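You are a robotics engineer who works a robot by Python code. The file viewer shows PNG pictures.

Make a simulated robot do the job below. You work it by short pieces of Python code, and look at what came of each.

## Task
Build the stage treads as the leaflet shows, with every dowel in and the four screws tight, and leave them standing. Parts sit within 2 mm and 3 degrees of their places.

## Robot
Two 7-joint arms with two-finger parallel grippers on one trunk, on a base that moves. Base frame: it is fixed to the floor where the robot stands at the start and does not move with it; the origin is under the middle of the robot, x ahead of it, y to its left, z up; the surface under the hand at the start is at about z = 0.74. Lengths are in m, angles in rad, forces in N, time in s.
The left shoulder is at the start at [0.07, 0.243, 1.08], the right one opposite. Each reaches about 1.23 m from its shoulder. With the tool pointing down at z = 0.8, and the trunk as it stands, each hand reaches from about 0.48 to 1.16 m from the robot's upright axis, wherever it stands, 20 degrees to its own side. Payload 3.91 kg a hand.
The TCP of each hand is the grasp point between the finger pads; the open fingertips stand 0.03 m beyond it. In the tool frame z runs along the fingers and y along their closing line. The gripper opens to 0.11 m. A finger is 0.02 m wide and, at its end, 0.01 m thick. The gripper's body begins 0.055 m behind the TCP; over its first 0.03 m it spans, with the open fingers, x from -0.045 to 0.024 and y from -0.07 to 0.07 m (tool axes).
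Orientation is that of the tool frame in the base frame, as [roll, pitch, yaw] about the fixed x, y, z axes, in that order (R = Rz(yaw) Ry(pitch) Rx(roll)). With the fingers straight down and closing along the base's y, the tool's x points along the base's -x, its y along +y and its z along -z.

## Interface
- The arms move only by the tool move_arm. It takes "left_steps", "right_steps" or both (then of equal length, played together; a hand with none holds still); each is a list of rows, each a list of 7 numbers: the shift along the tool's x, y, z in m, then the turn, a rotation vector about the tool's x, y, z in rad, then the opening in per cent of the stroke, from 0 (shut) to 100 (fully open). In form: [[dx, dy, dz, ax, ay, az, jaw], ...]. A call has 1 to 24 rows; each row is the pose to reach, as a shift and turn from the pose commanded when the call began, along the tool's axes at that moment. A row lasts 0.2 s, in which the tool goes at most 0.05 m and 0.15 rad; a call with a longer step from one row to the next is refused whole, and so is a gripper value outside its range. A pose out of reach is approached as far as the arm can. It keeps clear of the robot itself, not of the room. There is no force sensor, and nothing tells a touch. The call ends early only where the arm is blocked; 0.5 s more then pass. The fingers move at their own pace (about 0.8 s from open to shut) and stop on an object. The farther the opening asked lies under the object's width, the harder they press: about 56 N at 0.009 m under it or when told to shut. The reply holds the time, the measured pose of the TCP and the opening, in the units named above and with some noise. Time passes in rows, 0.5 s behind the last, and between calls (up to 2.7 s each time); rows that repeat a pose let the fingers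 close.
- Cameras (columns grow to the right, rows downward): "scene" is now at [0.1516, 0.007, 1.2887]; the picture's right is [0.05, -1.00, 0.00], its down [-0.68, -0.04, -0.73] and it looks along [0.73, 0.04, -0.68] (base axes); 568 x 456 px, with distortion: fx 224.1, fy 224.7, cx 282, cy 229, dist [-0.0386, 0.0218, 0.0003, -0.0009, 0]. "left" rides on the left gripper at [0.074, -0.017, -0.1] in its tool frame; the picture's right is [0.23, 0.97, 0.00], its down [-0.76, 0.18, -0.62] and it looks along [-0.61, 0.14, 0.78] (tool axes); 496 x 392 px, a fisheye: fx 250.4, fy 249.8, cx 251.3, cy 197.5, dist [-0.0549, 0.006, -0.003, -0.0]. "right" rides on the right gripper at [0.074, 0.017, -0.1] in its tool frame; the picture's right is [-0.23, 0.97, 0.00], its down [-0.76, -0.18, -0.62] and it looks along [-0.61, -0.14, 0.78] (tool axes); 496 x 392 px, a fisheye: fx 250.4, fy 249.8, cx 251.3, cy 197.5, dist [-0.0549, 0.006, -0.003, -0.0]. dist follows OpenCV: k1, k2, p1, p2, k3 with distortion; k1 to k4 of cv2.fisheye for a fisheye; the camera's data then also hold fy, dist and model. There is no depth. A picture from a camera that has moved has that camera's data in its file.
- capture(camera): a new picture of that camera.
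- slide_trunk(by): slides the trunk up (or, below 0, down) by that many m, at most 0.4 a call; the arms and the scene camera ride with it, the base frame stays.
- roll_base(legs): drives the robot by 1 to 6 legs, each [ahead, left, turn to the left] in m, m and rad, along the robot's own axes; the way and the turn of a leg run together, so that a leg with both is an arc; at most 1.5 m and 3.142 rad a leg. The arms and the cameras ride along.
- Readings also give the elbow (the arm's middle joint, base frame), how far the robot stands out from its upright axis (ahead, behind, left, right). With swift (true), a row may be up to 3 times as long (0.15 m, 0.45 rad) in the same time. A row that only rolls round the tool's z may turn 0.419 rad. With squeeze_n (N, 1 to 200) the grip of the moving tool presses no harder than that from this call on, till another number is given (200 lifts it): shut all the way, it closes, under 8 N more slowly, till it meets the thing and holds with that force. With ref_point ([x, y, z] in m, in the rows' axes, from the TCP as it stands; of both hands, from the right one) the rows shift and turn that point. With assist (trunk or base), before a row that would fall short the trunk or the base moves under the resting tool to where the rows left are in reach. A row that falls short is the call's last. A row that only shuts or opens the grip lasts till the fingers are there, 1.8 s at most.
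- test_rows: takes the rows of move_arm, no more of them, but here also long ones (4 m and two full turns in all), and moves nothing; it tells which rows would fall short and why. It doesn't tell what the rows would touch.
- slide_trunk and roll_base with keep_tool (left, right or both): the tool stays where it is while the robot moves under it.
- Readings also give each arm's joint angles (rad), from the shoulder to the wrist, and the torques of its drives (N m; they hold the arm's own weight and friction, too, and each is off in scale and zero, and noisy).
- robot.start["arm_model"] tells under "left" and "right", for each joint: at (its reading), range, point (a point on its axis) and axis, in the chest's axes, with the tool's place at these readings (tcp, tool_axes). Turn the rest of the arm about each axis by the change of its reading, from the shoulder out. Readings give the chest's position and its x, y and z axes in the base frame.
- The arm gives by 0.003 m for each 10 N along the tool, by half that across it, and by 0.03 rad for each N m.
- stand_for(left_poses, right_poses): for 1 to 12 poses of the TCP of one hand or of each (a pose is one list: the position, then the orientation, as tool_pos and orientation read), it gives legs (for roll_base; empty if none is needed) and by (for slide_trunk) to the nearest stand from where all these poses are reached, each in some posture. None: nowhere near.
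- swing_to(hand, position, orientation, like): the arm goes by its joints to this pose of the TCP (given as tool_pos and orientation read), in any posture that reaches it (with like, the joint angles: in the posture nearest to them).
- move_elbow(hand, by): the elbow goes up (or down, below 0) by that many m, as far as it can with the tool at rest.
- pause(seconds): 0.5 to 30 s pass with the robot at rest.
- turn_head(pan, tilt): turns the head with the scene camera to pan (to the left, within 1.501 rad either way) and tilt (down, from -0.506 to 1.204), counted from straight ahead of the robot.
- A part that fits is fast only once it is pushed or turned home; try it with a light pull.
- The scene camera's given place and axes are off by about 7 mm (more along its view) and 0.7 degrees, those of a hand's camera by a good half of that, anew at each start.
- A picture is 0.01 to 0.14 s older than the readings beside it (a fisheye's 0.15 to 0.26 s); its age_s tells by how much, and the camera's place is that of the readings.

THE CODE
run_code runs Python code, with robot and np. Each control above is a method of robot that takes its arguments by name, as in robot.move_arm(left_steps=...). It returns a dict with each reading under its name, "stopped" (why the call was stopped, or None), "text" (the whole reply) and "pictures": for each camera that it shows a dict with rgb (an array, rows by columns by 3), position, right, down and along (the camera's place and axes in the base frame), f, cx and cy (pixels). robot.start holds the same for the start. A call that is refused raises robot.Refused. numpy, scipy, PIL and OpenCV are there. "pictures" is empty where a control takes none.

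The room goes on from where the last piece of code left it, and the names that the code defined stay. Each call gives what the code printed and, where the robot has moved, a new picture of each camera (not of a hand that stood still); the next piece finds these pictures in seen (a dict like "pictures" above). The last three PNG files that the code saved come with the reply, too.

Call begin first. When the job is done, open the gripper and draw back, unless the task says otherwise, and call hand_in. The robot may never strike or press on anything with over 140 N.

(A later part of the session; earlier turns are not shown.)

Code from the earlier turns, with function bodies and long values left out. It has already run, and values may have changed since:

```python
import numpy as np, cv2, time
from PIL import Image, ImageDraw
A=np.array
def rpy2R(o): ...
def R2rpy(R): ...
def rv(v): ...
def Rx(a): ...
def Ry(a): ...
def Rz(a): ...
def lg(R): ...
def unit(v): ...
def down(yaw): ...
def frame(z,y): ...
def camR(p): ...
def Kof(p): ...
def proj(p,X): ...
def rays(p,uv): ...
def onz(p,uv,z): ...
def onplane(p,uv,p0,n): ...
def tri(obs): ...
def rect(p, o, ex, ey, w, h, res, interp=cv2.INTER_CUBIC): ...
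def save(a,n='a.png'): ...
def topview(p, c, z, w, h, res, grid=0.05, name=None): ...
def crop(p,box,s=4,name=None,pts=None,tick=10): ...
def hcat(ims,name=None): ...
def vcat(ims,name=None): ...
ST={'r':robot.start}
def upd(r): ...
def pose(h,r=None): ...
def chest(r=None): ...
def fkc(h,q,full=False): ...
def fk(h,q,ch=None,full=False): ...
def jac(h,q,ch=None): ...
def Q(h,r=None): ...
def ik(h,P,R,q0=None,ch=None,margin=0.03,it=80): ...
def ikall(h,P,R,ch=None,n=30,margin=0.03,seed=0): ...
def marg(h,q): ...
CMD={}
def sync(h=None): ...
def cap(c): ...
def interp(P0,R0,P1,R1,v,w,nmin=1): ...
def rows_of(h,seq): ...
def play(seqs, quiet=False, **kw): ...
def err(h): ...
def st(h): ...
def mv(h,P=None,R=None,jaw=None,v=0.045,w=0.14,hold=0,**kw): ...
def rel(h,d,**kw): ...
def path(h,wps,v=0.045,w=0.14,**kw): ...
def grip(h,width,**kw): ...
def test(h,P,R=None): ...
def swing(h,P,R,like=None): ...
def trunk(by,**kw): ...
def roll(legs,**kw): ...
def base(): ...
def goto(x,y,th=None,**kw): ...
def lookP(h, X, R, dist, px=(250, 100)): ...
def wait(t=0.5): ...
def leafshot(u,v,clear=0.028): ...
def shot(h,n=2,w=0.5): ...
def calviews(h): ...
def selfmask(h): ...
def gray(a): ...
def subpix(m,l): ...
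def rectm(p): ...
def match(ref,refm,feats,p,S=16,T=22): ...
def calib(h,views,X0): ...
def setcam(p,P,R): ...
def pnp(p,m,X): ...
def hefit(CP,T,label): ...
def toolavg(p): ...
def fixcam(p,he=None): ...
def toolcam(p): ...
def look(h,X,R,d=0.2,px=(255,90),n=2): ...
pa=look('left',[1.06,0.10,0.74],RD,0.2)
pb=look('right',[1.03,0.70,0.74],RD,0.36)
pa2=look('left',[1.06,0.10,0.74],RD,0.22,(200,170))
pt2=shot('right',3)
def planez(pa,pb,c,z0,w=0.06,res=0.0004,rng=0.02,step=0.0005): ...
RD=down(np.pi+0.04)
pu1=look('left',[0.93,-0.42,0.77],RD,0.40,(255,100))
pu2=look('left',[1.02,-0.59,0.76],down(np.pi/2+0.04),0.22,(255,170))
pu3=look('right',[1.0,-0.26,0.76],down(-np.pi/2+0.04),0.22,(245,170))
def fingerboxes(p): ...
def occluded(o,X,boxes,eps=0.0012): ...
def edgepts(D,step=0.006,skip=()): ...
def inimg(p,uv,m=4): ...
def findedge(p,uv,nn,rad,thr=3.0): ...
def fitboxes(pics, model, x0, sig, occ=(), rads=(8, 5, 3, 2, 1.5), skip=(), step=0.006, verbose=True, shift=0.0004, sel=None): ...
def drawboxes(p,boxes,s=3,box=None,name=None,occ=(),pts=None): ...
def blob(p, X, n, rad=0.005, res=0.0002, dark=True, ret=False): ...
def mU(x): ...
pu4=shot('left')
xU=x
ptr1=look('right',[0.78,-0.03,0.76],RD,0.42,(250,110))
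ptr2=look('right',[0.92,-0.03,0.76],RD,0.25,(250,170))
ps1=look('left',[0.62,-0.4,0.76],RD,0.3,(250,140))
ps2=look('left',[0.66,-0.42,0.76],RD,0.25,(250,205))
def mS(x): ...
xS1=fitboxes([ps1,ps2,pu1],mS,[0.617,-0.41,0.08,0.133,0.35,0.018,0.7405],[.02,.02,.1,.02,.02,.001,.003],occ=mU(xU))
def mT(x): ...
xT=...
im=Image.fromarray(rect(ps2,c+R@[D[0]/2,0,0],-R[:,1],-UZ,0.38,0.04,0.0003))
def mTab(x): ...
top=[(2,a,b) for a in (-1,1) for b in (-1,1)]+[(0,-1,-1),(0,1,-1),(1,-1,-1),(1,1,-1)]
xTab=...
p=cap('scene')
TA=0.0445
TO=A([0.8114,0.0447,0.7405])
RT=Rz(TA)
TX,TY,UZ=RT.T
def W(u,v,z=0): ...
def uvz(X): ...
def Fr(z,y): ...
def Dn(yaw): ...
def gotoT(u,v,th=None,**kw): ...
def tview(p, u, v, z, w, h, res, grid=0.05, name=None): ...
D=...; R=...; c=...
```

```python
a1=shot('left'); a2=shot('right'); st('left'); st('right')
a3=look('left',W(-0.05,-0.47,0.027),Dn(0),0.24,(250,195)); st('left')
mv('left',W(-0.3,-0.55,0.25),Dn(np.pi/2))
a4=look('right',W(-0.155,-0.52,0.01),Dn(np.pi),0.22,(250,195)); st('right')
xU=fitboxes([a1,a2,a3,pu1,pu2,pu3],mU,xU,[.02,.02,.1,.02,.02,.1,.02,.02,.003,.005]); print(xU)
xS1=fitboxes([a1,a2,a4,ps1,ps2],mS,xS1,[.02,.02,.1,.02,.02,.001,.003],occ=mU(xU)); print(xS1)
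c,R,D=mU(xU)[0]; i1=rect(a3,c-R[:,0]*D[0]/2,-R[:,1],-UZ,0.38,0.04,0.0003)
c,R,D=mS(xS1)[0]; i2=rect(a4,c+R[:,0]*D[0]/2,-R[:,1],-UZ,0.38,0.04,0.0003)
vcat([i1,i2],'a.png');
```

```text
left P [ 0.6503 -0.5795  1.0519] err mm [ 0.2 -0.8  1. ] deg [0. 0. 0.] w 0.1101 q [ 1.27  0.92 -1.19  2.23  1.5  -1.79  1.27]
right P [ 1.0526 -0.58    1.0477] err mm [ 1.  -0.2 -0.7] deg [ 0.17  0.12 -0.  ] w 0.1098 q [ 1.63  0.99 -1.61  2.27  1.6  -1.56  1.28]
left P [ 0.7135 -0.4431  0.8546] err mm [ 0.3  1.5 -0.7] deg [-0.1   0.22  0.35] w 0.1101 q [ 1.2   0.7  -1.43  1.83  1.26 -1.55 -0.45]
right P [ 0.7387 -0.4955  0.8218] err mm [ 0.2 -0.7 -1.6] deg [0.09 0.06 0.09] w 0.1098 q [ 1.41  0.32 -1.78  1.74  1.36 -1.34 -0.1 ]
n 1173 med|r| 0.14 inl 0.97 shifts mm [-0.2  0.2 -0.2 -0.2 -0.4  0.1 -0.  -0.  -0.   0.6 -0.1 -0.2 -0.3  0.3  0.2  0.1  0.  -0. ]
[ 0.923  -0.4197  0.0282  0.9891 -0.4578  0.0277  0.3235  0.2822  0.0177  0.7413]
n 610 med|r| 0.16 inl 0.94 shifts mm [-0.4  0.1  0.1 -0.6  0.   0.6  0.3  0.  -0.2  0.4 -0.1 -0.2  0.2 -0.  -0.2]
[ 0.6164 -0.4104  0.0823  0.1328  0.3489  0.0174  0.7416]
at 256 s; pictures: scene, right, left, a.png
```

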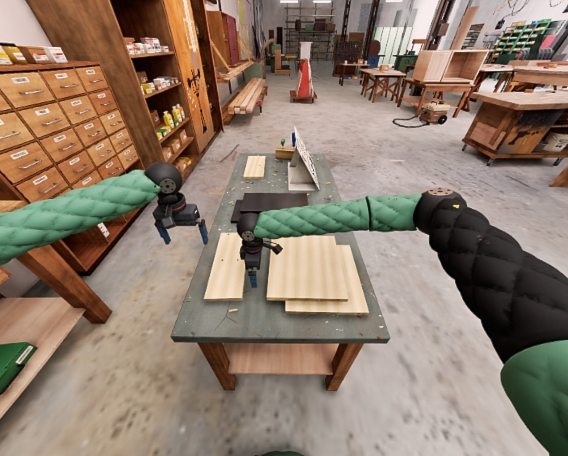

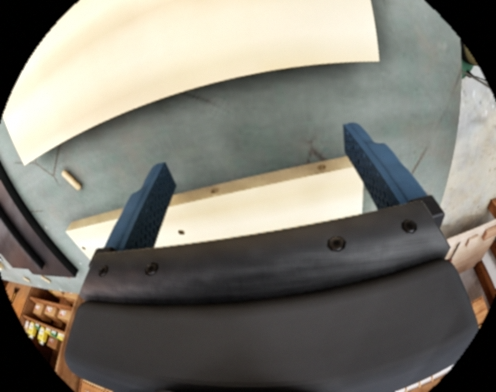

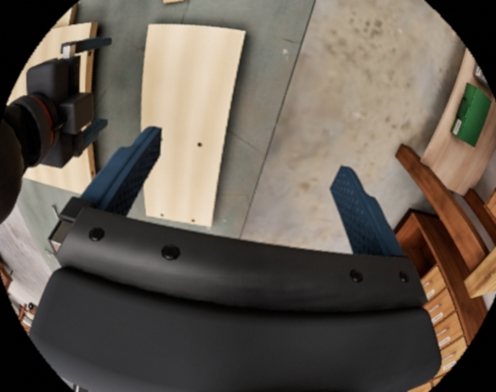

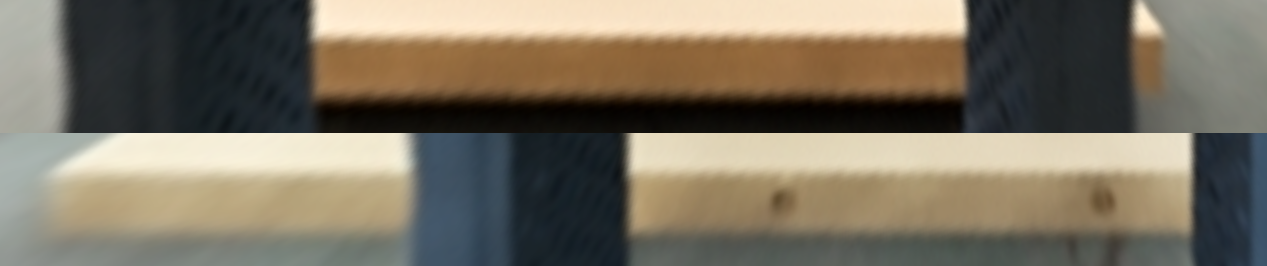

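```python
TO[2]=0.741
def tq(h,n=3):
    return np.mean([wait(0.5)[h+'_joint torques'] for i in range(n)],0)
mv('right',W(-0.118,-0.447,0.08),Dn(np.pi))
mv('right',W(-0.118,-0.447,0.04),v=0.02)
for z in (0.036,0.034,0.032,0.030,0.028,0.026,0.024,0.028,0.034):
    mv('right',W(-0.118,-0.447,z)); t=tq('right',2); p=shot('right',1,0)
    print(z,uvz(pose('right')[0]),uvz(p['T'][0]),'fk',uvz(fk('right',Q('right'))[0]),t.round(1))
```

```text
0.036 [-0.1189 -0.4456  0.0358] [-0.1188 -0.447   0.0358] fk [-0.1163 -0.4528  0.0449] [47.  -0.5 19.4  7.4  0.4  0.6  0.4]
0.034 [-0.1181 -0.4451  0.0346] [-0.1179 -0.4455  0.0341] fk [-0.1159 -0.4524  0.0436] [46.2 -0.4 19.3  7.5  0.4  0.6  0.4]
0.032 [-0.1188 -0.4465  0.0319] [-0.1184 -0.4466  0.032 ] fk [-0.1163 -0.4526  0.0407] [46.6 -0.5 19.   7.6  0.4  0.5  0.5]
0.03 [-0.1176 -0.4447  0.0302] [-0.1179 -0.4457  0.0304] fk [-0.1152 -0.4513  0.039 ] [46.7 -0.  19.1  7.4  0.4  0.5  0.4]
0.028 [-0.1184 -0.4443  0.0286] [-0.1183 -0.445   0.0287] fk [-0.117  -0.4504  0.0371] [45.7 -0.2 18.7  7.7  0.2  0.5  0.5]
0.026 [-0.1171 -0.4451  0.0291] [-0.1176 -0.4459  0.0295] fk [-0.1168 -0.4508  0.0368] [42.3  0.4 16.4  7.5  0.4  0.6  0.3]
0.024 [-0.1173 -0.4446  0.0291] [-0.1174 -0.4452  0.0292] fk [-0.1158 -0.4507  0.0382] [39.3 -0.4 13.9  6.9  0.4  0.5  0.3]
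0.028 [-0.117  -0.4444  0.0292] [-0.1173 -0.4451  0.0292] fk [-0.117  -0.4497  0.0386] [43.6  0.6 17.3  7.6  0.3  0.5  0.4]
0.034 [-0.1168 -0.4444  0.0341] [-0.1171 -0.4454  0.0334] fk [-0.1155 -0.4501  0.0418] [46.4 -0.7 19.3  7.4  0.3  0.5  0.5]
at 272 s; pictures: scene, right
```

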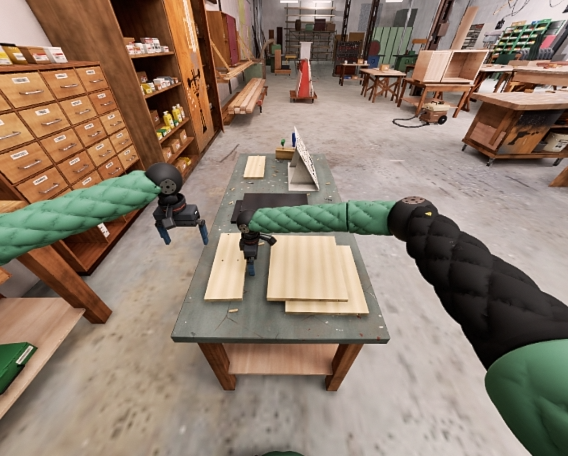

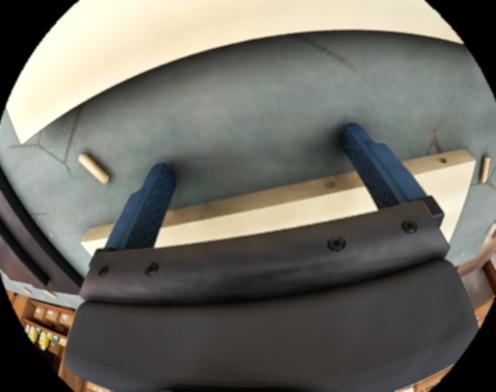

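```python
TO[2]=0.7402
TSIG=A([0.6,0.5,0.7,0.5,0.3,0.12,0.06])
def wrench(h,t,t0,forceonly=False):
    J=jac(h,Q(h)); d=-(A(t)-A(t0))/TSIG; M=J.T/TSIG[:,None]
    pr=np.diag(1/A([60,60,60,*([0.3]*3 if forceonly else [3,3,3])])**2)
    w=np.linalg.solve(M.T@M+pr,M.T@d); return np.r_[w[:3]@RT,w[3:]@RT]
def su(h):
    P,R=pose(h); e=err(h); print(h,'uvz',uvz(P),'err mm',(e[0]@RT).round(1),'deg',(e[1]@RT).round(2),'w %.4f'%ST['r'][h+'_gripper_width'],'q',Q(h).round(2))
mv('left',W(-0.45,-0.6,0.25))
mv('right',W(-0.118,-0.447,0.035)); t0=tq('right')
mv('right',W(-0.20,-0.447,0.035),v=0.01); print(wrench('right',tq('right'),t0,True)); su('right')
mv('right',W(-0.252,-0.447,0.035),v=0.01); su('right')
mv('right',W(-0.24,-0.447,0.035)); mv('right',W(-0.2,-0.447,0.16))
b1=shot('right'); b2=shot('left')
def fitflat(pics,u,v,yaw,D,z=0,**kw):
    m=lambda x:[(W(x[0],x[1],z+D[2]/2),RT@Rz(x[2]),A(D))]
    x=fitboxes(pics,m,[u,v,yaw],[.02,.02,.1],**kw); print('flat',x); return x,m(x)
DS=A([0.133,0.349,0.018]); DU=A([0.282,0.323,0.018])
x,bx=fitflat([b1,b2],-0.3285,-0.447,0,DS)
drawboxes(b1,bx,2,name='a.png');
```

```text
[ 2.9415 -0.4115  0.1252  0.0144  0.3707 -0.0097]
right uvz [-0.2007 -0.4467  0.0342] err mm [-0.7  0.3 -0.8] deg [0.09 0.06 0.14] w 0.1100 q [ 1.35  0.08 -1.77  1.33  1.4  -1.31 -0.28]
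right uvz [-0.2524 -0.4453  0.0344] err mm [-0.4  1.7 -0.6] deg [0.09 0.06 0.14] w 0.1100 q [ 1.35 -0.02 -1.76  1.23  1.41 -1.31 -0.28]
n 237 med|r| 0.17 inl 0.67 shifts mm [-0.2 -0.   0.1  0.2  0.   0.1]
flat [-0.3289 -0.4464  0.007 ]
at 283 s; pictures: scene, right, left, a.png
```

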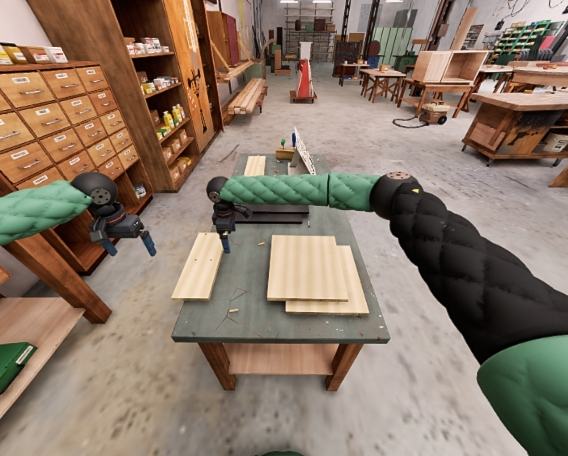

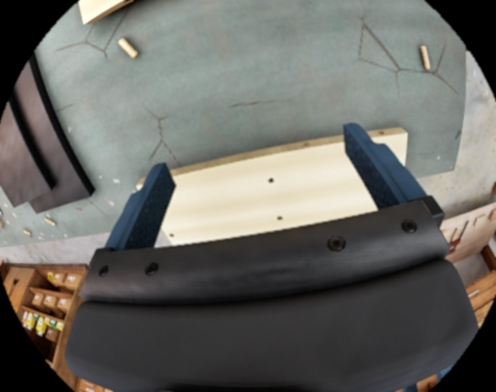

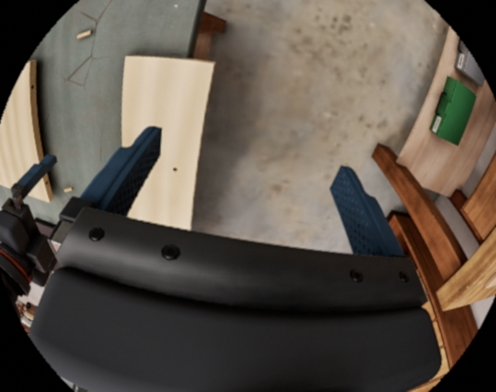

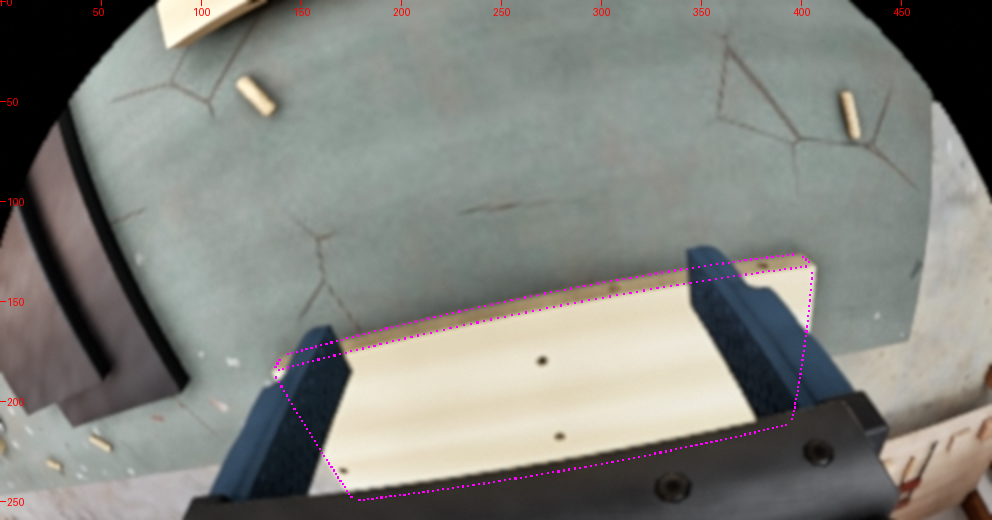

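```python
def mP(x): return [(W(x[0],x[1],x[6]+x[5]/2),RT@Rz(x[2]),A([x[3],x[4],x[5]]))]
print(fitboxes([b1,b2],mP,[-0.3289,-0.4464,0.007,0.133,0.349,0.018,0],[.02,.02,.1,.01,.01,.001,.0005]))
RLh=Fr([1,0,0],[0,0,-1]); RRh=Fr([-1,0,0],[0,0,1])
mv('right',W(0.15,-0.55,0.3),Dn(np.pi/2))
print(test('left',W(-0.46,-0.446,0.009),RLh))
mv('left',W(-0.48,-0.446,0.12),RLh,jaw=55); mv('left',W(-0.46,-0.446,0.009)); su('left')
b3=shot('left'); x,bx=fitflat([b1,b2,b3],-0.3285,-0.447,0,DS); drawboxes(b3,bx,2,name='a.png');
```

```text
n 237 med|r| 0.16 inl 0.67 shifts mm [-0.2 -0.   0.1  0.2  0.   0.1]
[-0.3289 -0.4462  0.0069  0.1329  0.3493  0.0178  0.0003]
every row is in reach
left uvz [-0.4611 -0.4468  0.0073] err mm [-1.1 -0.8 -1.7] deg [ 0.17 -0.27  0.02] w 0.0605 q [ 0.52  0.8  -0.62  1.04  2.54 -1.59 -0.28]
n 348 med|r| 0.24 inl 0.74 shifts mm [-0.2 -0.   0.1  0.3  0.   0.1 -0.1 -0.  -0.7]
flat [-0.329  -0.4464  0.0071]
at 291 s; pictures: scene, right, left, a.png
```

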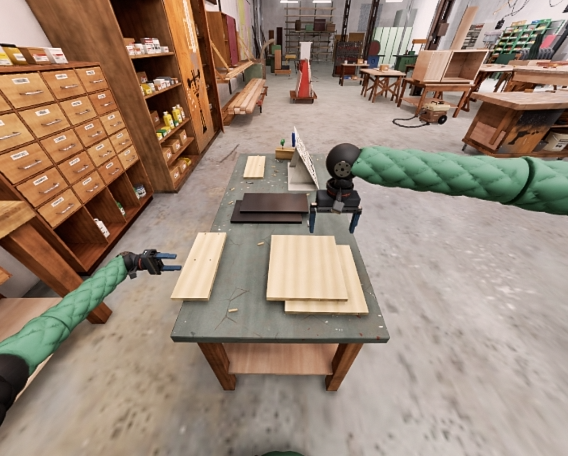

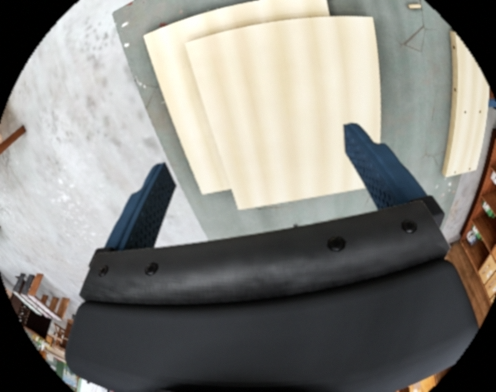

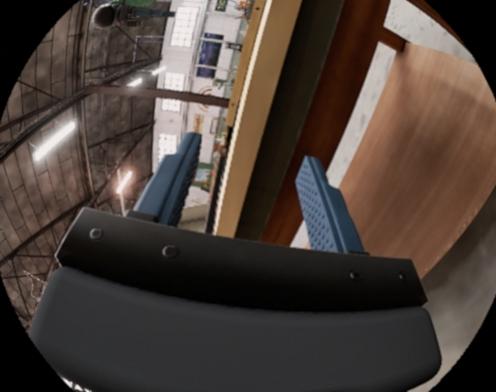

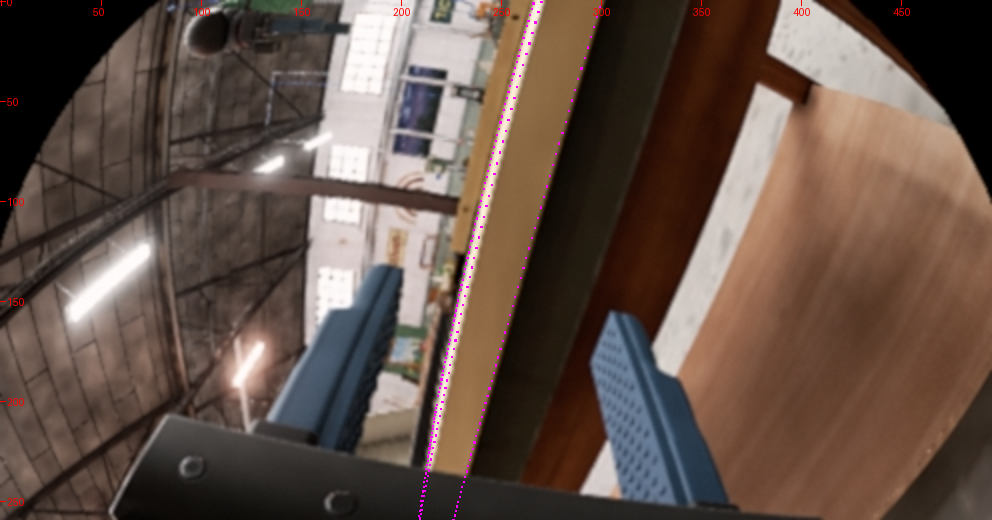

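```python
mv('left',W(-0.386,-0.446,0.0105),v=0.02); su('left'); t0=tq('left')
grip('left',0); su('left'); print(wrench('left',tq('left'),t0))
mv('left',W(-0.386,-0.446,0.04),v=0.01); su('left'); print(wrench('left',tq('left'),t0))
mv('left',W(-0.386,-0.446,0.16),v=0.03); su('left')
b4=shot('left'); b5=look('right',W(-0.3,-0.446,0.16),Dn(np.pi/2)@Rx(0.0),0.33,(350,110))
def fit6(pics,c,R,D,sp=0.01,sr=0.05,**kw):
    m=lambda x:[(A(c)+x[:3],rv(x[3:])@R,A(D))]
    x=fitboxes(pics,m,np.zeros(6),[sp]*3+[sr]*3,**kw); b=m(x)[0]
    if kw.get('verbose',True): print('fit6 uvz',uvz(b[0]),'d mm',(x[:3]@RT*1000).round(1),'deg',np.degrees(x[3:]@RT).round(2))
    return b
bS=fit6([b4,b5],W(-0.329,-0.4464,0.16),RT,DS); drawboxes(b5,[bS],2,name='a.png');
```

```text
left uvz [-0.3872 -0.4465  0.0112] err mm [-1.2 -0.5  0.7] deg [ 0.17 -0.16  0.02] w 0.0605 q [ 0.5   0.78 -0.63  1.17  2.52 -1.46 -0.24]
left uvz [-0.3864 -0.4471  0.0121] err mm [-0.4 -1.1  1.6] deg [-0.06  0.3  -0.04] w 0.0180 q [ 0.49  0.78 -0.63  1.18  2.52 -1.46 -0.23]
[ 0.8806 -2.2532 -4.4673 -0.0544  0.6498  0.6056]
left uvz [-0.3866 -0.4463  0.0428] err mm [-0.6 -0.3  2.8] deg [-0.06  0.24 -0.04] w 0.0180 q [ 0.49  0.81 -0.61  1.23  2.53 -1.44 -0.19]
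[ 0.606   0.5878 -6.5492  0.0715  0.1846  0.0086]
left uvz [-0.3864 -0.4461  0.1588] err mm [-0.4 -0.1 -1.2] deg [-0.17 -0.16 -0.04] w 0.0180 q [ 0.5   0.88 -0.51  1.41  2.54 -1.38 -0.01]
n 175 med|r| 0.16 inl 0.93 shifts mm [ 0.  -0.  -0.2 -0.   0.   0.2]
fit6 uvz [-0.3305 -0.4463  0.1602] d mm [-1.5  0.1  0.2] deg [-0.18 -0.06  0.45]
at 305 s; pictures: scene, right, left, a.png
```

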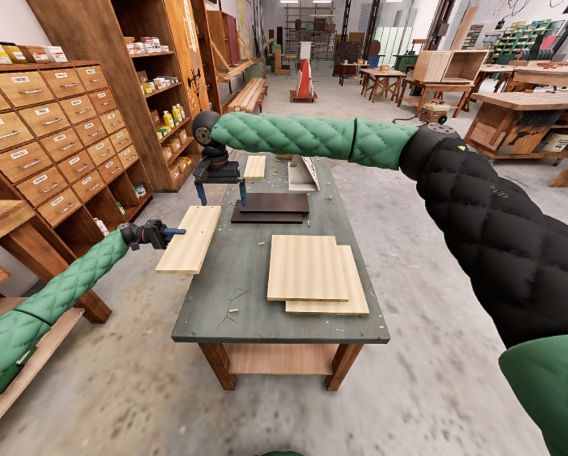

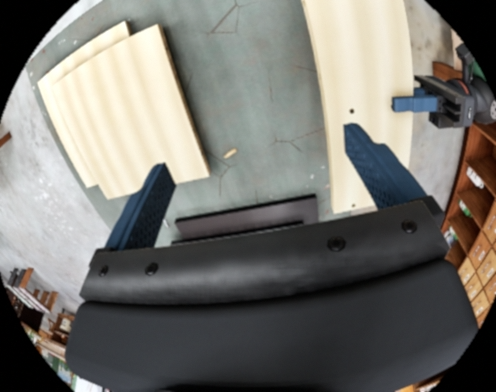

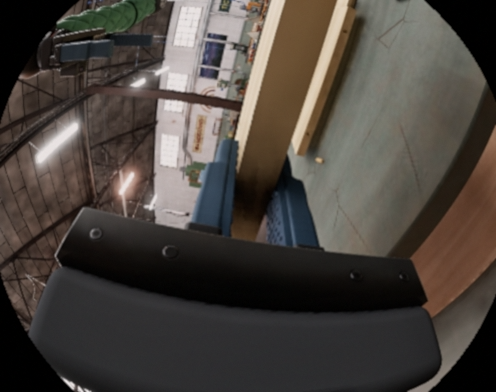

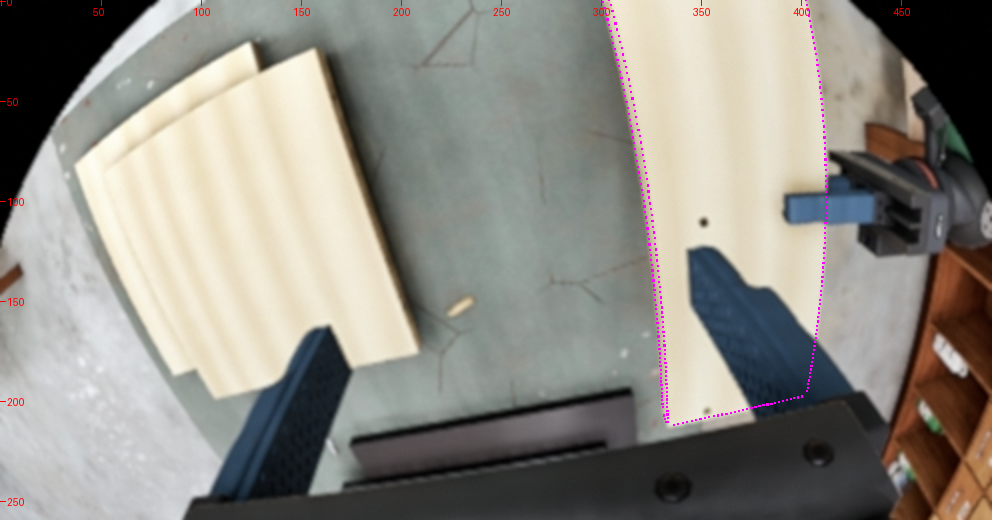

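```python
def inhand(h,b):
    P,R=CMD[h]; return (R.T@(b[0]-P),R.T@b[1],b[2])
def held(h,g,T=None):
    P,R=T or CMD[h]; return (P+R@g[0],R@g[1],g[2])
def toolfor(g,c,Rb):
    R=Rb@g[1].T; return A(c)-R@g[0],R
gS=inhand('left',bS)
mv('right',W(0.2,-0.446,0.33),Dn(np.pi/2)); mv('right',W(0.2,-0.446,0.2),RRh,jaw=55)
P,R=toolfor(gS,W(-0.09,-0.446,0.2),RT); mv('left',P,R)
mv('right',W(0.04,-0.446,0.2)); su('left'); su('right')
b6=shot('right'); b7=shot('left')
bS=fit6([b6,b7],*held('left',gS),sr=0.01); drawboxes(b6,[bS],2,name='a.png');
```

```text
left uvz [-0.1481 -0.4455  0.2019] err mm [-2.5 -0.2  2. ] deg [ 0.16 -0.16  0.06] w 0.0180 q [ 0.58  0.71 -0.65  1.65  2.37 -1.04  0.17]
right uvz [ 0.0406 -0.4452  0.2017] err mm [0.6 0.8 1.7] deg [ 0.06 -0.01  0.13] w 0.0603 q [ 0.72  0.65 -0.9   1.68  2.39 -0.82  0.16]
n 154 med|r| 0.19 inl 0.86 shifts mm [ 0.   0.   0.1 -0.  -0.  -0.1]
fit6 uvz [-0.0894 -0.4452  0.2015] d mm [0.6 0.8 1.5] deg [0.38 0.19 0.03]
at 315 s; pictures: scene, right, left, a.png
```

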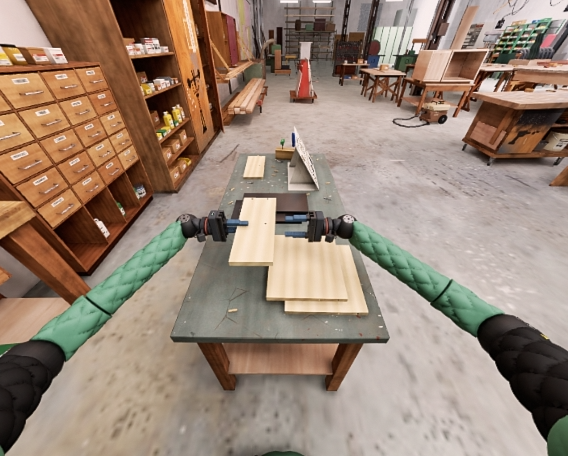

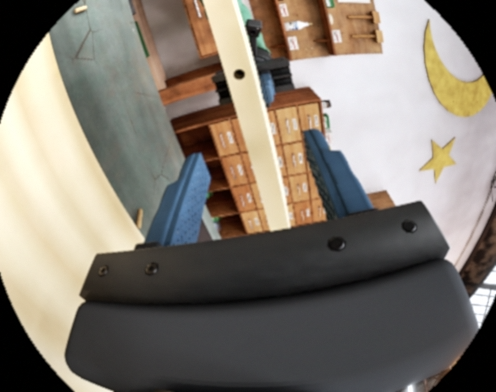

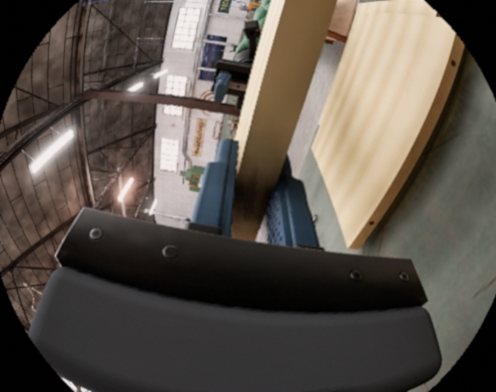

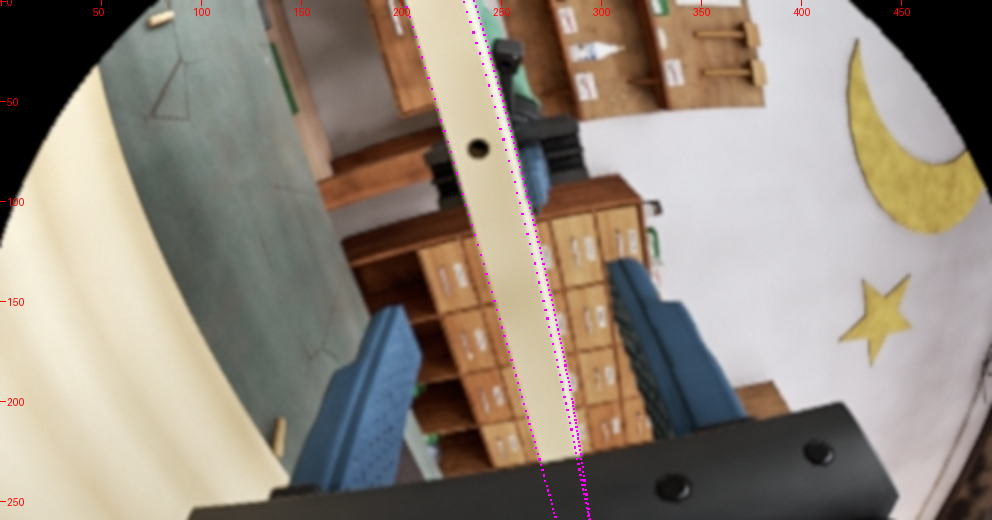

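```python
bS=held('left',gS)
mv('right',W(-0.032,-0.446,0.2),v=0.02); grip('right',0); su('right'); su('left')
assert 0.016<ST['r']['right_gripper_width']<0.02
gS=inhand('right',bS); grip('left',0.06); mv('left',W(-0.28,-0.446,0.2)); su('right')
mv('left',W(-0.3,-0.5,0.3),Dn(np.pi/2))
P,R=toolfor(gS,W(0.15,-0.42,0.2),RT); mv('right',P,R)
trunk(-0.12); gotoT(0.25,-1.1)
P,R=toolfor(gS,W(0.3265,-0.15,0.012),RT); print(uvz(P),test('right',P,R)); su('right'); su('left'); print(uvz(held('right',gS)[0]))
```

```text
right uvz [-0.0314 -0.4451  0.2017] err mm [0.6 0.9 1.7] deg [-0.06 -0.07  0.13] w 0.0177 q [ 0.76  0.56 -0.95  1.66  2.33 -0.74  0.2 ]
left uvz [-0.1499 -0.4445  0.201 ] err mm [-4.4  0.8  1.1] deg [ 0.05 -0.16  0.18] w 0.0180 q [ 0.58  0.71 -0.65  1.65  2.37 -1.04  0.17]
right uvz [-0.0304 -0.446   0.2001] err mm [1.6 0.  0.1] deg [-0.11 -0.64  0.13] w 0.0177 q [ 0.76  0.56 -0.96  1.66  2.32 -0.74  0.21]
base [ 1.1043 -1.0413  1.617 ]
[ 0.3845 -0.15    0.012 ] every row is in reach
right uvz [ 0.4472 -0.2893  0.0777] err mm [0. 0. 0.] deg [0. 0. 0.] w 0.0177 q [ 0.69  0.78 -0.78  1.56  2.52 -1.06  0.07]
left uvz [-0.058  -0.3712  0.1796] err mm [0. 0. 0.] deg [0. 0. 0.] w 0.0597 q [ 1.2   0.97 -1.08  1.96  1.43 -1.8   0.92]
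[ 0.3892 -0.2892  0.0772]
at 330 s; pictures: scene, right, left
```

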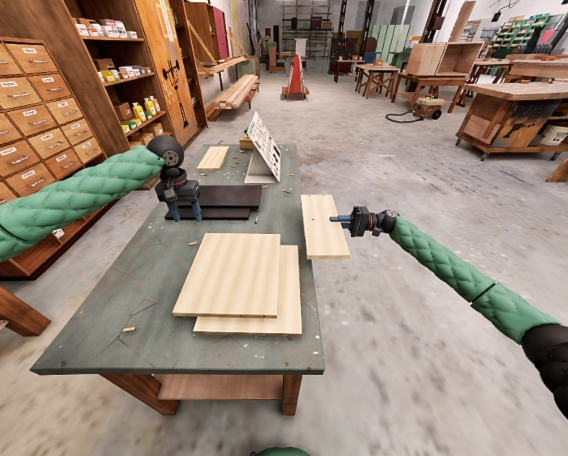

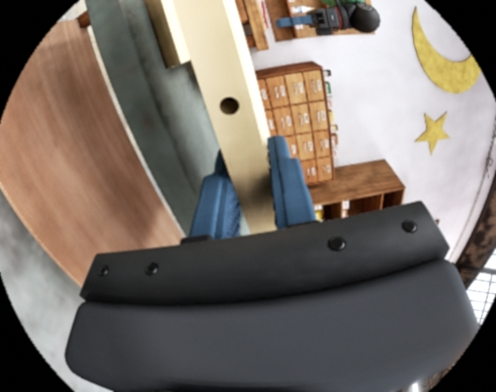

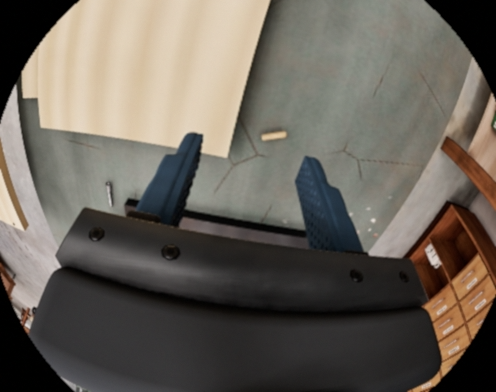

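```python
c1=shot('left'); x2=fitboxes([c1],mU,xU,[.02,.02,.1,.02,.02,.1,1e-4,1e-4,1e-4,1e-4]); print((x2-xU).round(4))
P,R=toolfor(gS,W(0.3265,-0.15,0.06),RT); mv('right',P,R)
c2=look('left',W(0.28,-0.2,0.05),Dn(np.pi/4),0.4,(250,110))
bS=fit6([c2,shot('right')],*held('right',gS)); gS=inhand('right',bS)
drawboxes(c2,[bS,(W(0.3265,-0.15,0.009),RT,DS)],2,name='a.png');
```

```text
n 81 med|r| 0.03 inl 1.00 shifts mm [ 0.   0.  -0.1]
[ 0.0014  0.001  -0.0004 -0.      0.0009  0.0028  0.     -0.     -0.     -0.    ]
n 196 med|r| 0.19 inl 0.82 shifts mm [-0. -0.  0.  0.  0.  0.]
fit6 uvz [ 0.3252 -0.1518  0.0612] d mm [-1.3 -1.8  1.2] deg [ 0.35 -0.27 -0.03]
at 335 s; pictures: scene, right, left, a.png
```

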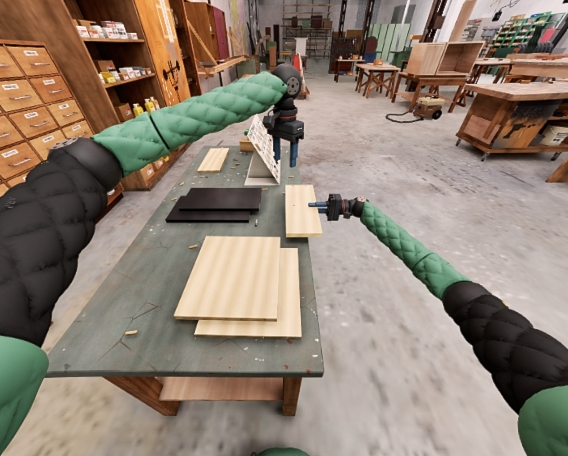

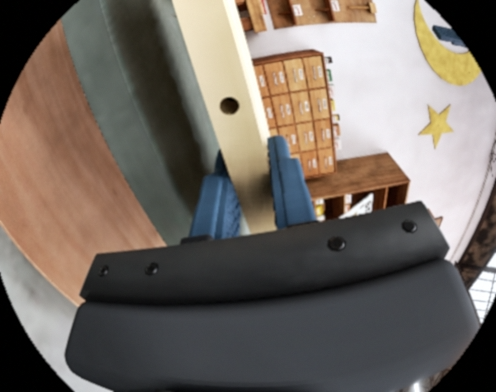

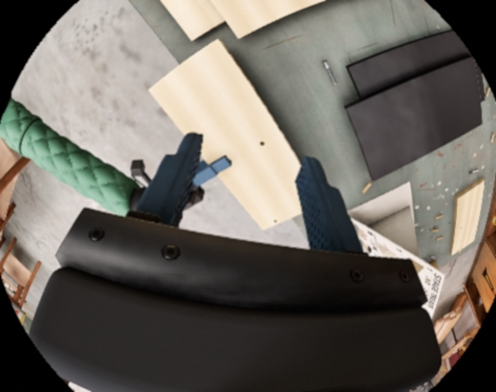

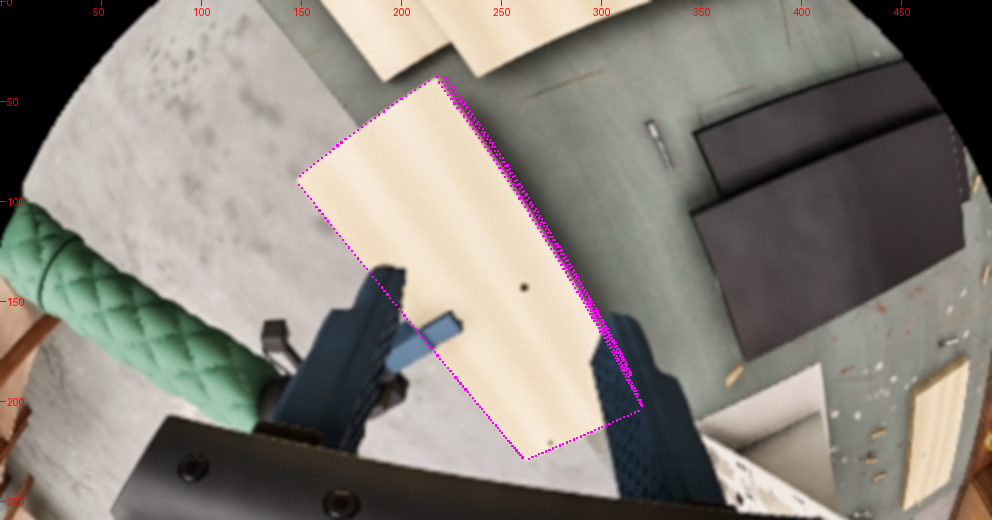

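```python
P,R=toolfor(gS,W(0.3265,-0.15,0.009),RT); print(uvz(P))
mv('right',P+UZ*0.01,R,v=0.02); mv('right',P,R,v=0.004); su('right')
grip('right',0.06); rel('right',TX*0.08,v=0.02); rel('right',UZ*0.2)
c3=shot('left'); x,bx=fitflat([c3],0.3265,-0.15,0,DS)
mv('left',W(-0.05,-0.45,0.2),Dn(0),jaw=100)
for c,R,D in mU(xU): print(uvz(c))
```

```text
[ 0.3858 -0.1482  0.0075]
right uvz [ 0.3859 -0.1489  0.0086] err mm [ 0.  -0.7  1.1] deg [0.23 0.12 0.1 ] w 0.0177 q [ 0.84  0.46 -0.82  1.02  2.44 -1.25 -0.08]
n 170 med|r| 0.17 inl 0.76 shifts mm [-0.  0.  0.]
flat [ 0.3254 -0.1487  0.0023]
[ 0.0908 -0.4689  0.0277]
[ 0.1552 -0.5099  0.01  ]
at 345 s; pictures: scene, right, left
```

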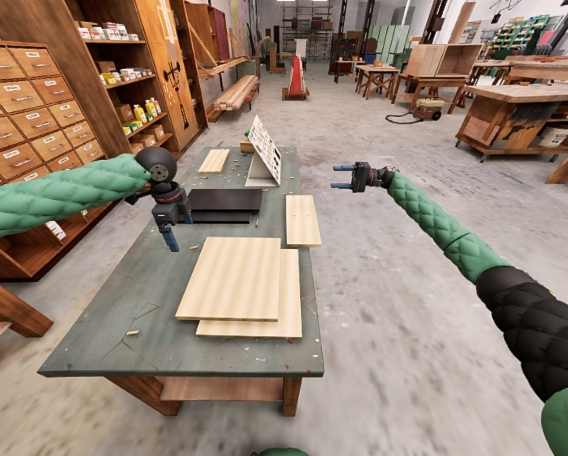

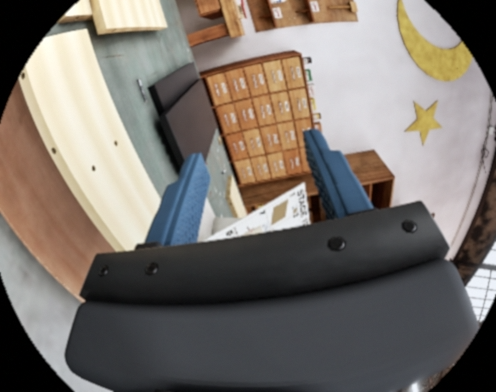

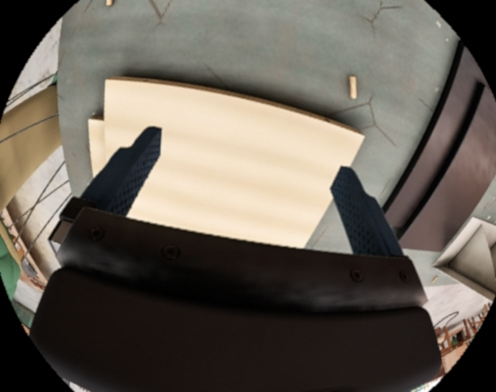

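```python
mv('right',W(0.52,-0.4,0.25))
mv('left',W(0.091,-0.28,0.12),Dn(np.pi/2-0.016)); mv('left',W(0.091,-0.28,0.053),v=0.02)
mv('left',W(0.091,-0.337,0.053),v=0.008); su('left'); rel('left',TY*0.012); rel('left',UZ*0.08)
mv('left',W(-0.08,-0.509,0.13),Dn(0)); d1=shot('left')
def mU2(x): return [(W(x[0],x[1],0.027),RT@Rz(x[2]),DU),(W(x[3],x[4],0.009),RT@Rz(x[5]),DU)]
x=fitboxes([d1],mU2,[0.091,-0.509,-0.016,0.155,-0.51,-0.017],[.02,.02,.1]*2); print(x)
drawboxes(d1,mU2(x),2,name='a.png');
```

```text
left uvz [ 0.0902 -0.3366  0.0551] err mm [-0.8  0.4  2.1] deg [0.06 0.03 0.19] w 0.1099 q [ 1.23  0.73 -1.38  1.82  1.31 -1.58  1.05]
n 88 med|r| 0.04 inl 1.00 shifts mm [0. 0. 0.]
[ 0.0923 -0.5074 -0.0086  0.155  -0.51   -0.017 ]
at 359 s; pictures: scene, right, left, a.png
```

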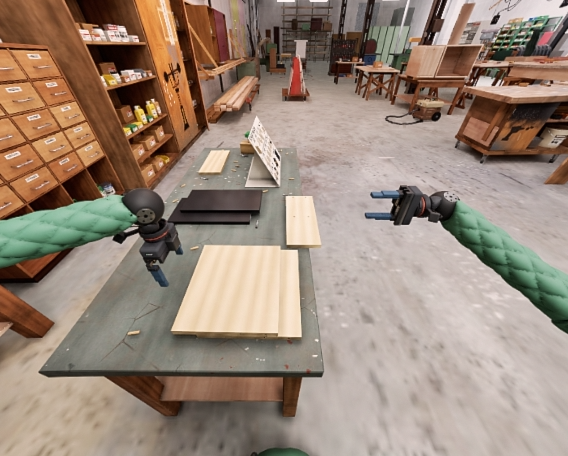

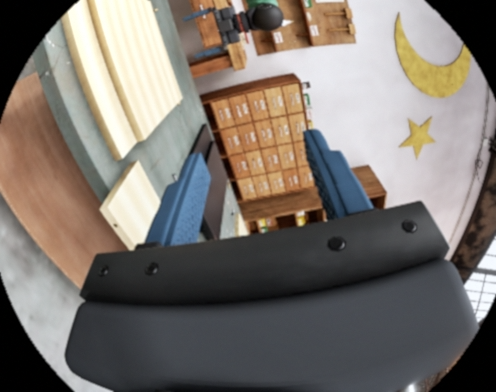

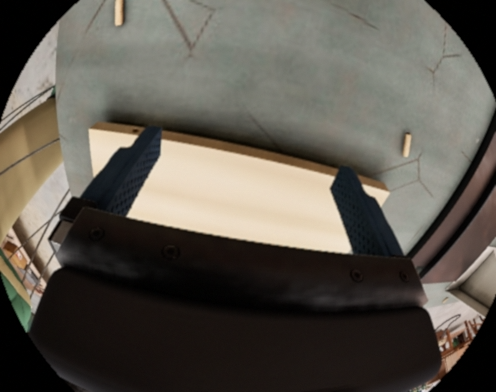

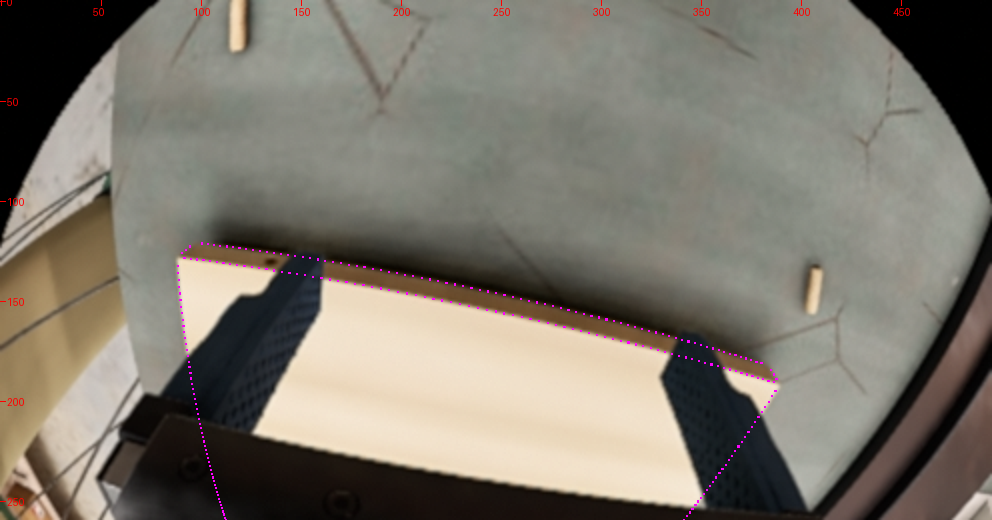

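```python
mv('left',W(-0.075,-0.5074,0.052),v=0.02); mv('left',W(0.05,-0.5074,0.052),v=0.008); su('left')
d2=shot('left'); d3=shot('right')
x=fitboxes([d2,d3],mU2,[0.201,-0.5074,0,0.155,-0.51,-0.017],[.02,.02,.1]*2); print(x)
if abs(x[3]-0.155)<0.01:
    mv('left',W(0.113,-0.5074,0.052),v=0.008); rel('left',-TX*0.015); rel('left',UZ*0.1)
    d2=shot('left'); d3=shot('right')
    x=fitboxes([d2,d3],mU2,[0.264,-0.5074,0,0.155,-0.51,-0.017],[.02,.02,.1]*2); print(x)
drawboxes(d3,mU2(x),2,name='a.png');
```

```text
left uvz [ 0.0463 -0.51    0.0523] err mm [-3.7 -2.6  0.3] deg [0.09 0.06 0.06] w 0.1100 q [ 1.19  0.96 -1.45  2.22  1.27 -1.55 -0.31]
n 383 med|r| 0.14 inl 0.82 shifts mm [-0.4 -0.1 -0.3  0.4  0.1 -0.5]
[ 0.1987 -0.5047  0.006   0.1561 -0.5096 -0.0166]
n 402 med|r| 0.14 inl 0.84 shifts mm [-0.3 -0.2  0.2  0.3  0.2 -0.1]
[ 0.2627 -0.5032  0.0046  0.1561 -0.5093 -0.0162]
at 369 s; pictures: scene, left, a.png
```

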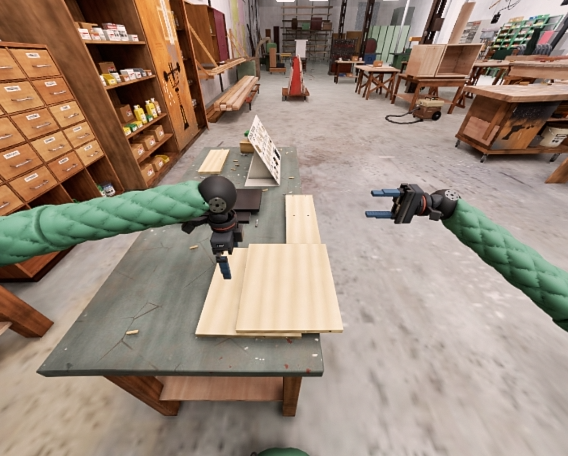

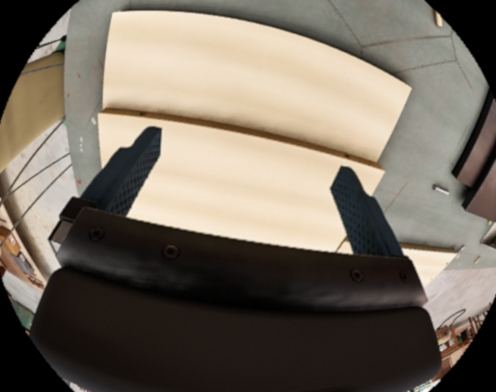

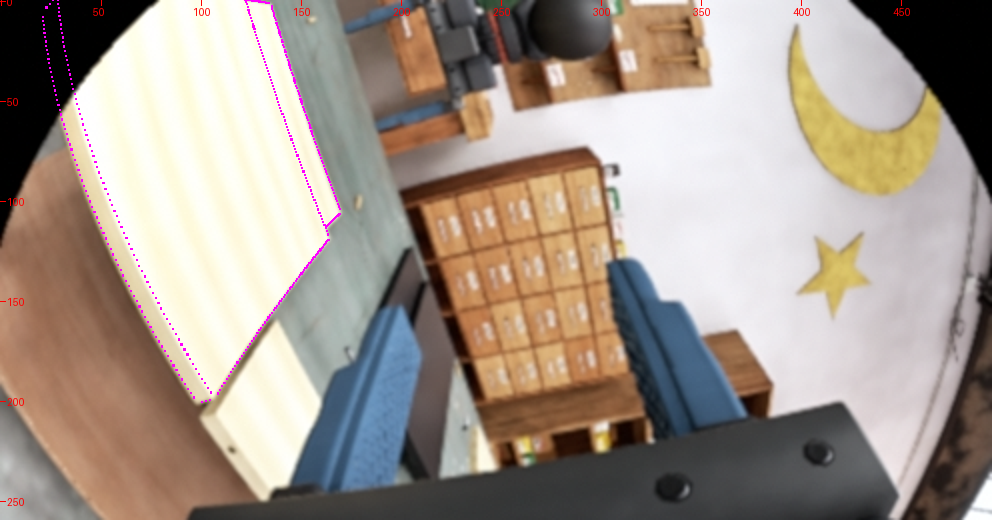

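```python
bA=mU2(x)[0]
mv('left',W(-0.05,-0.5,0.25))
mv('right',W(0.48,-0.503,0.12),RRh); mv('right',W(0.47,-0.503,0.028)); mv('right',W(0.385,-0.503,0.028),v=0.02); su('right'); t0=tq('right')
grip('right',0); su('right')
mv('right',W(0.385,-0.503,0.045),v=0.005); su('right'); print(wrench('right',tq('right'),t0))
mv('right',W(0.385,-0.503,0.08),v=0.01); su('right'); print(wrench('right',tq('right'),t0))
e1=shot('left'); bA=fit6([e1,shot('right')],bA[0]+UZ*0.05,bA[1],DU); drawboxes(e1,[bA],2,name='a.png');
```

```text
right uvz [ 0.3855 -0.503   0.0274] err mm [ 0.5 -0.  -0.6] deg [ 0.11 -0.3  -0.04] w 0.0602 q [ 0.26  0.86 -0.64  1.98  2.36 -0.85  0.04]
right uvz [ 0.3857 -0.5032  0.0278] err mm [ 0.7 -0.2 -0.2] deg [ 0.   -0.36  0.19] w 0.0178 q [ 0.26  0.86 -0.64  1.98  2.36 -0.86  0.05]
right uvz [ 0.3853 -0.504   0.0439] err mm [ 0.3 -1.  -1.1] deg [-0.17 -0.7   0.02] w 0.0178 q [ 0.27  0.87 -0.64  2.    2.35 -0.84  0.08]
[ -1.2431   0.3317 -10.8013  -0.018   -1.0687   0.019 ]
right uvz [ 0.3856 -0.5035  0.08  ] err mm [ 0.6 -0.5  0. ] deg [ 0.11 -0.07  0.13] w 0.0178 q [ 0.32  0.91 -0.66  2.05  2.4  -0.8   0.1 ]
[-0.8926 -3.0657 -9.1336 -0.0542 -1.4561 -0.5861]
n 150 med|r| 0.12 inl 0.99 shifts mm [ 0.1  0.   0.1 -0.1 -0.  -0.1]
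fit6 uvz [ 0.2621 -0.5043  0.0787] d mm [-0.6 -1.2  1.7] deg [ 0.37 -0.02  0.33]
at 386 s; pictures: scene, right, left, a.png
```

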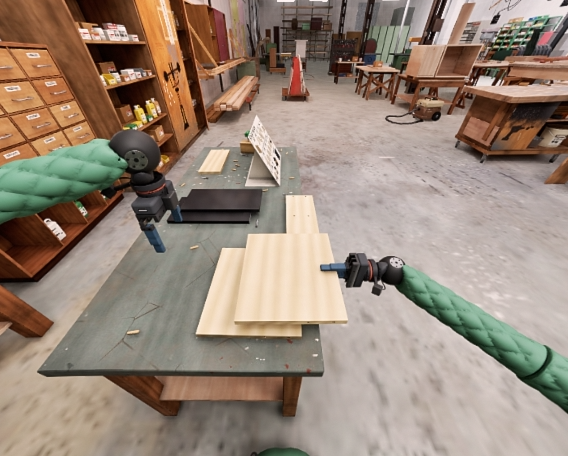

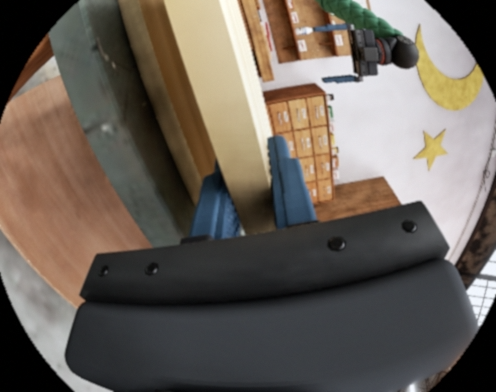

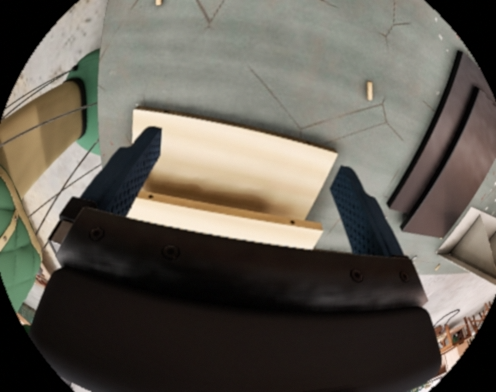

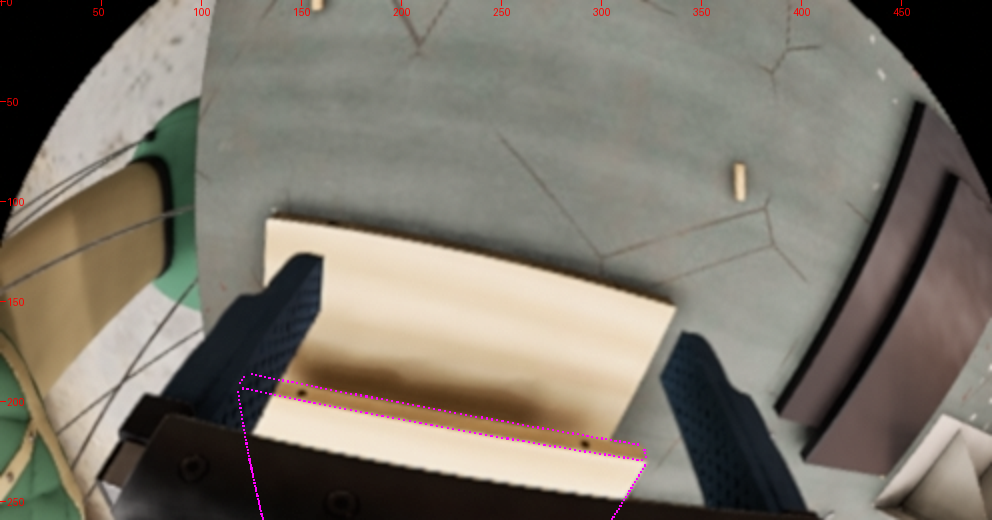

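```python
gA=inhand('right',bA)
c,R,D=bA
for uv in ((150,196),(291.5,221.5)):
    X=onplane(e1,uv,c-R[:,0]*D[0]/2,R[:,0])[0]; X,d,k=blob(e1,X,R[:,0],0.0045,ret=True); print((X-c)@R,d)
mv('right',W(0.52,-0.503,0.16),v=0.025)
mv('left',W(-0.015,-0.5093,0.1),Dn(0)); mv('left',W(-0.015,-0.5093,0.035),v=0.02)
e0=shot('left')
mv('left',W(0.112,-0.5093,0.035),v=0.008); su('left'); rel('left',-TX*0.02); rel('left',UZ*0.12)
e2=shot('left'); x,bx=fitflat([e2],0.262,-0.509,0,DU); bB=bx[0]; drawboxes(e2,bx,2,name='a.png');
```

```text
[-0.141  -0.1091  0.0014] 0.00726158
[-0.141   0.1093  0.001 ] 0.007159178
left uvz [ 0.1112 -0.5107  0.0363] err mm [-0.8 -1.4  1.3] deg [0.03 0.06 0.12] w 0.1100 q [ 1.16  0.83 -1.45  2.2   1.23 -1.58 -0.22]
n 117 med|r| 0.05 inl 0.99 shifts mm [-0.   0.  -0.1]
flat [ 0.2601 -0.5063  0.0064]
at 400 s; pictures: scene, right, left, a.png
```

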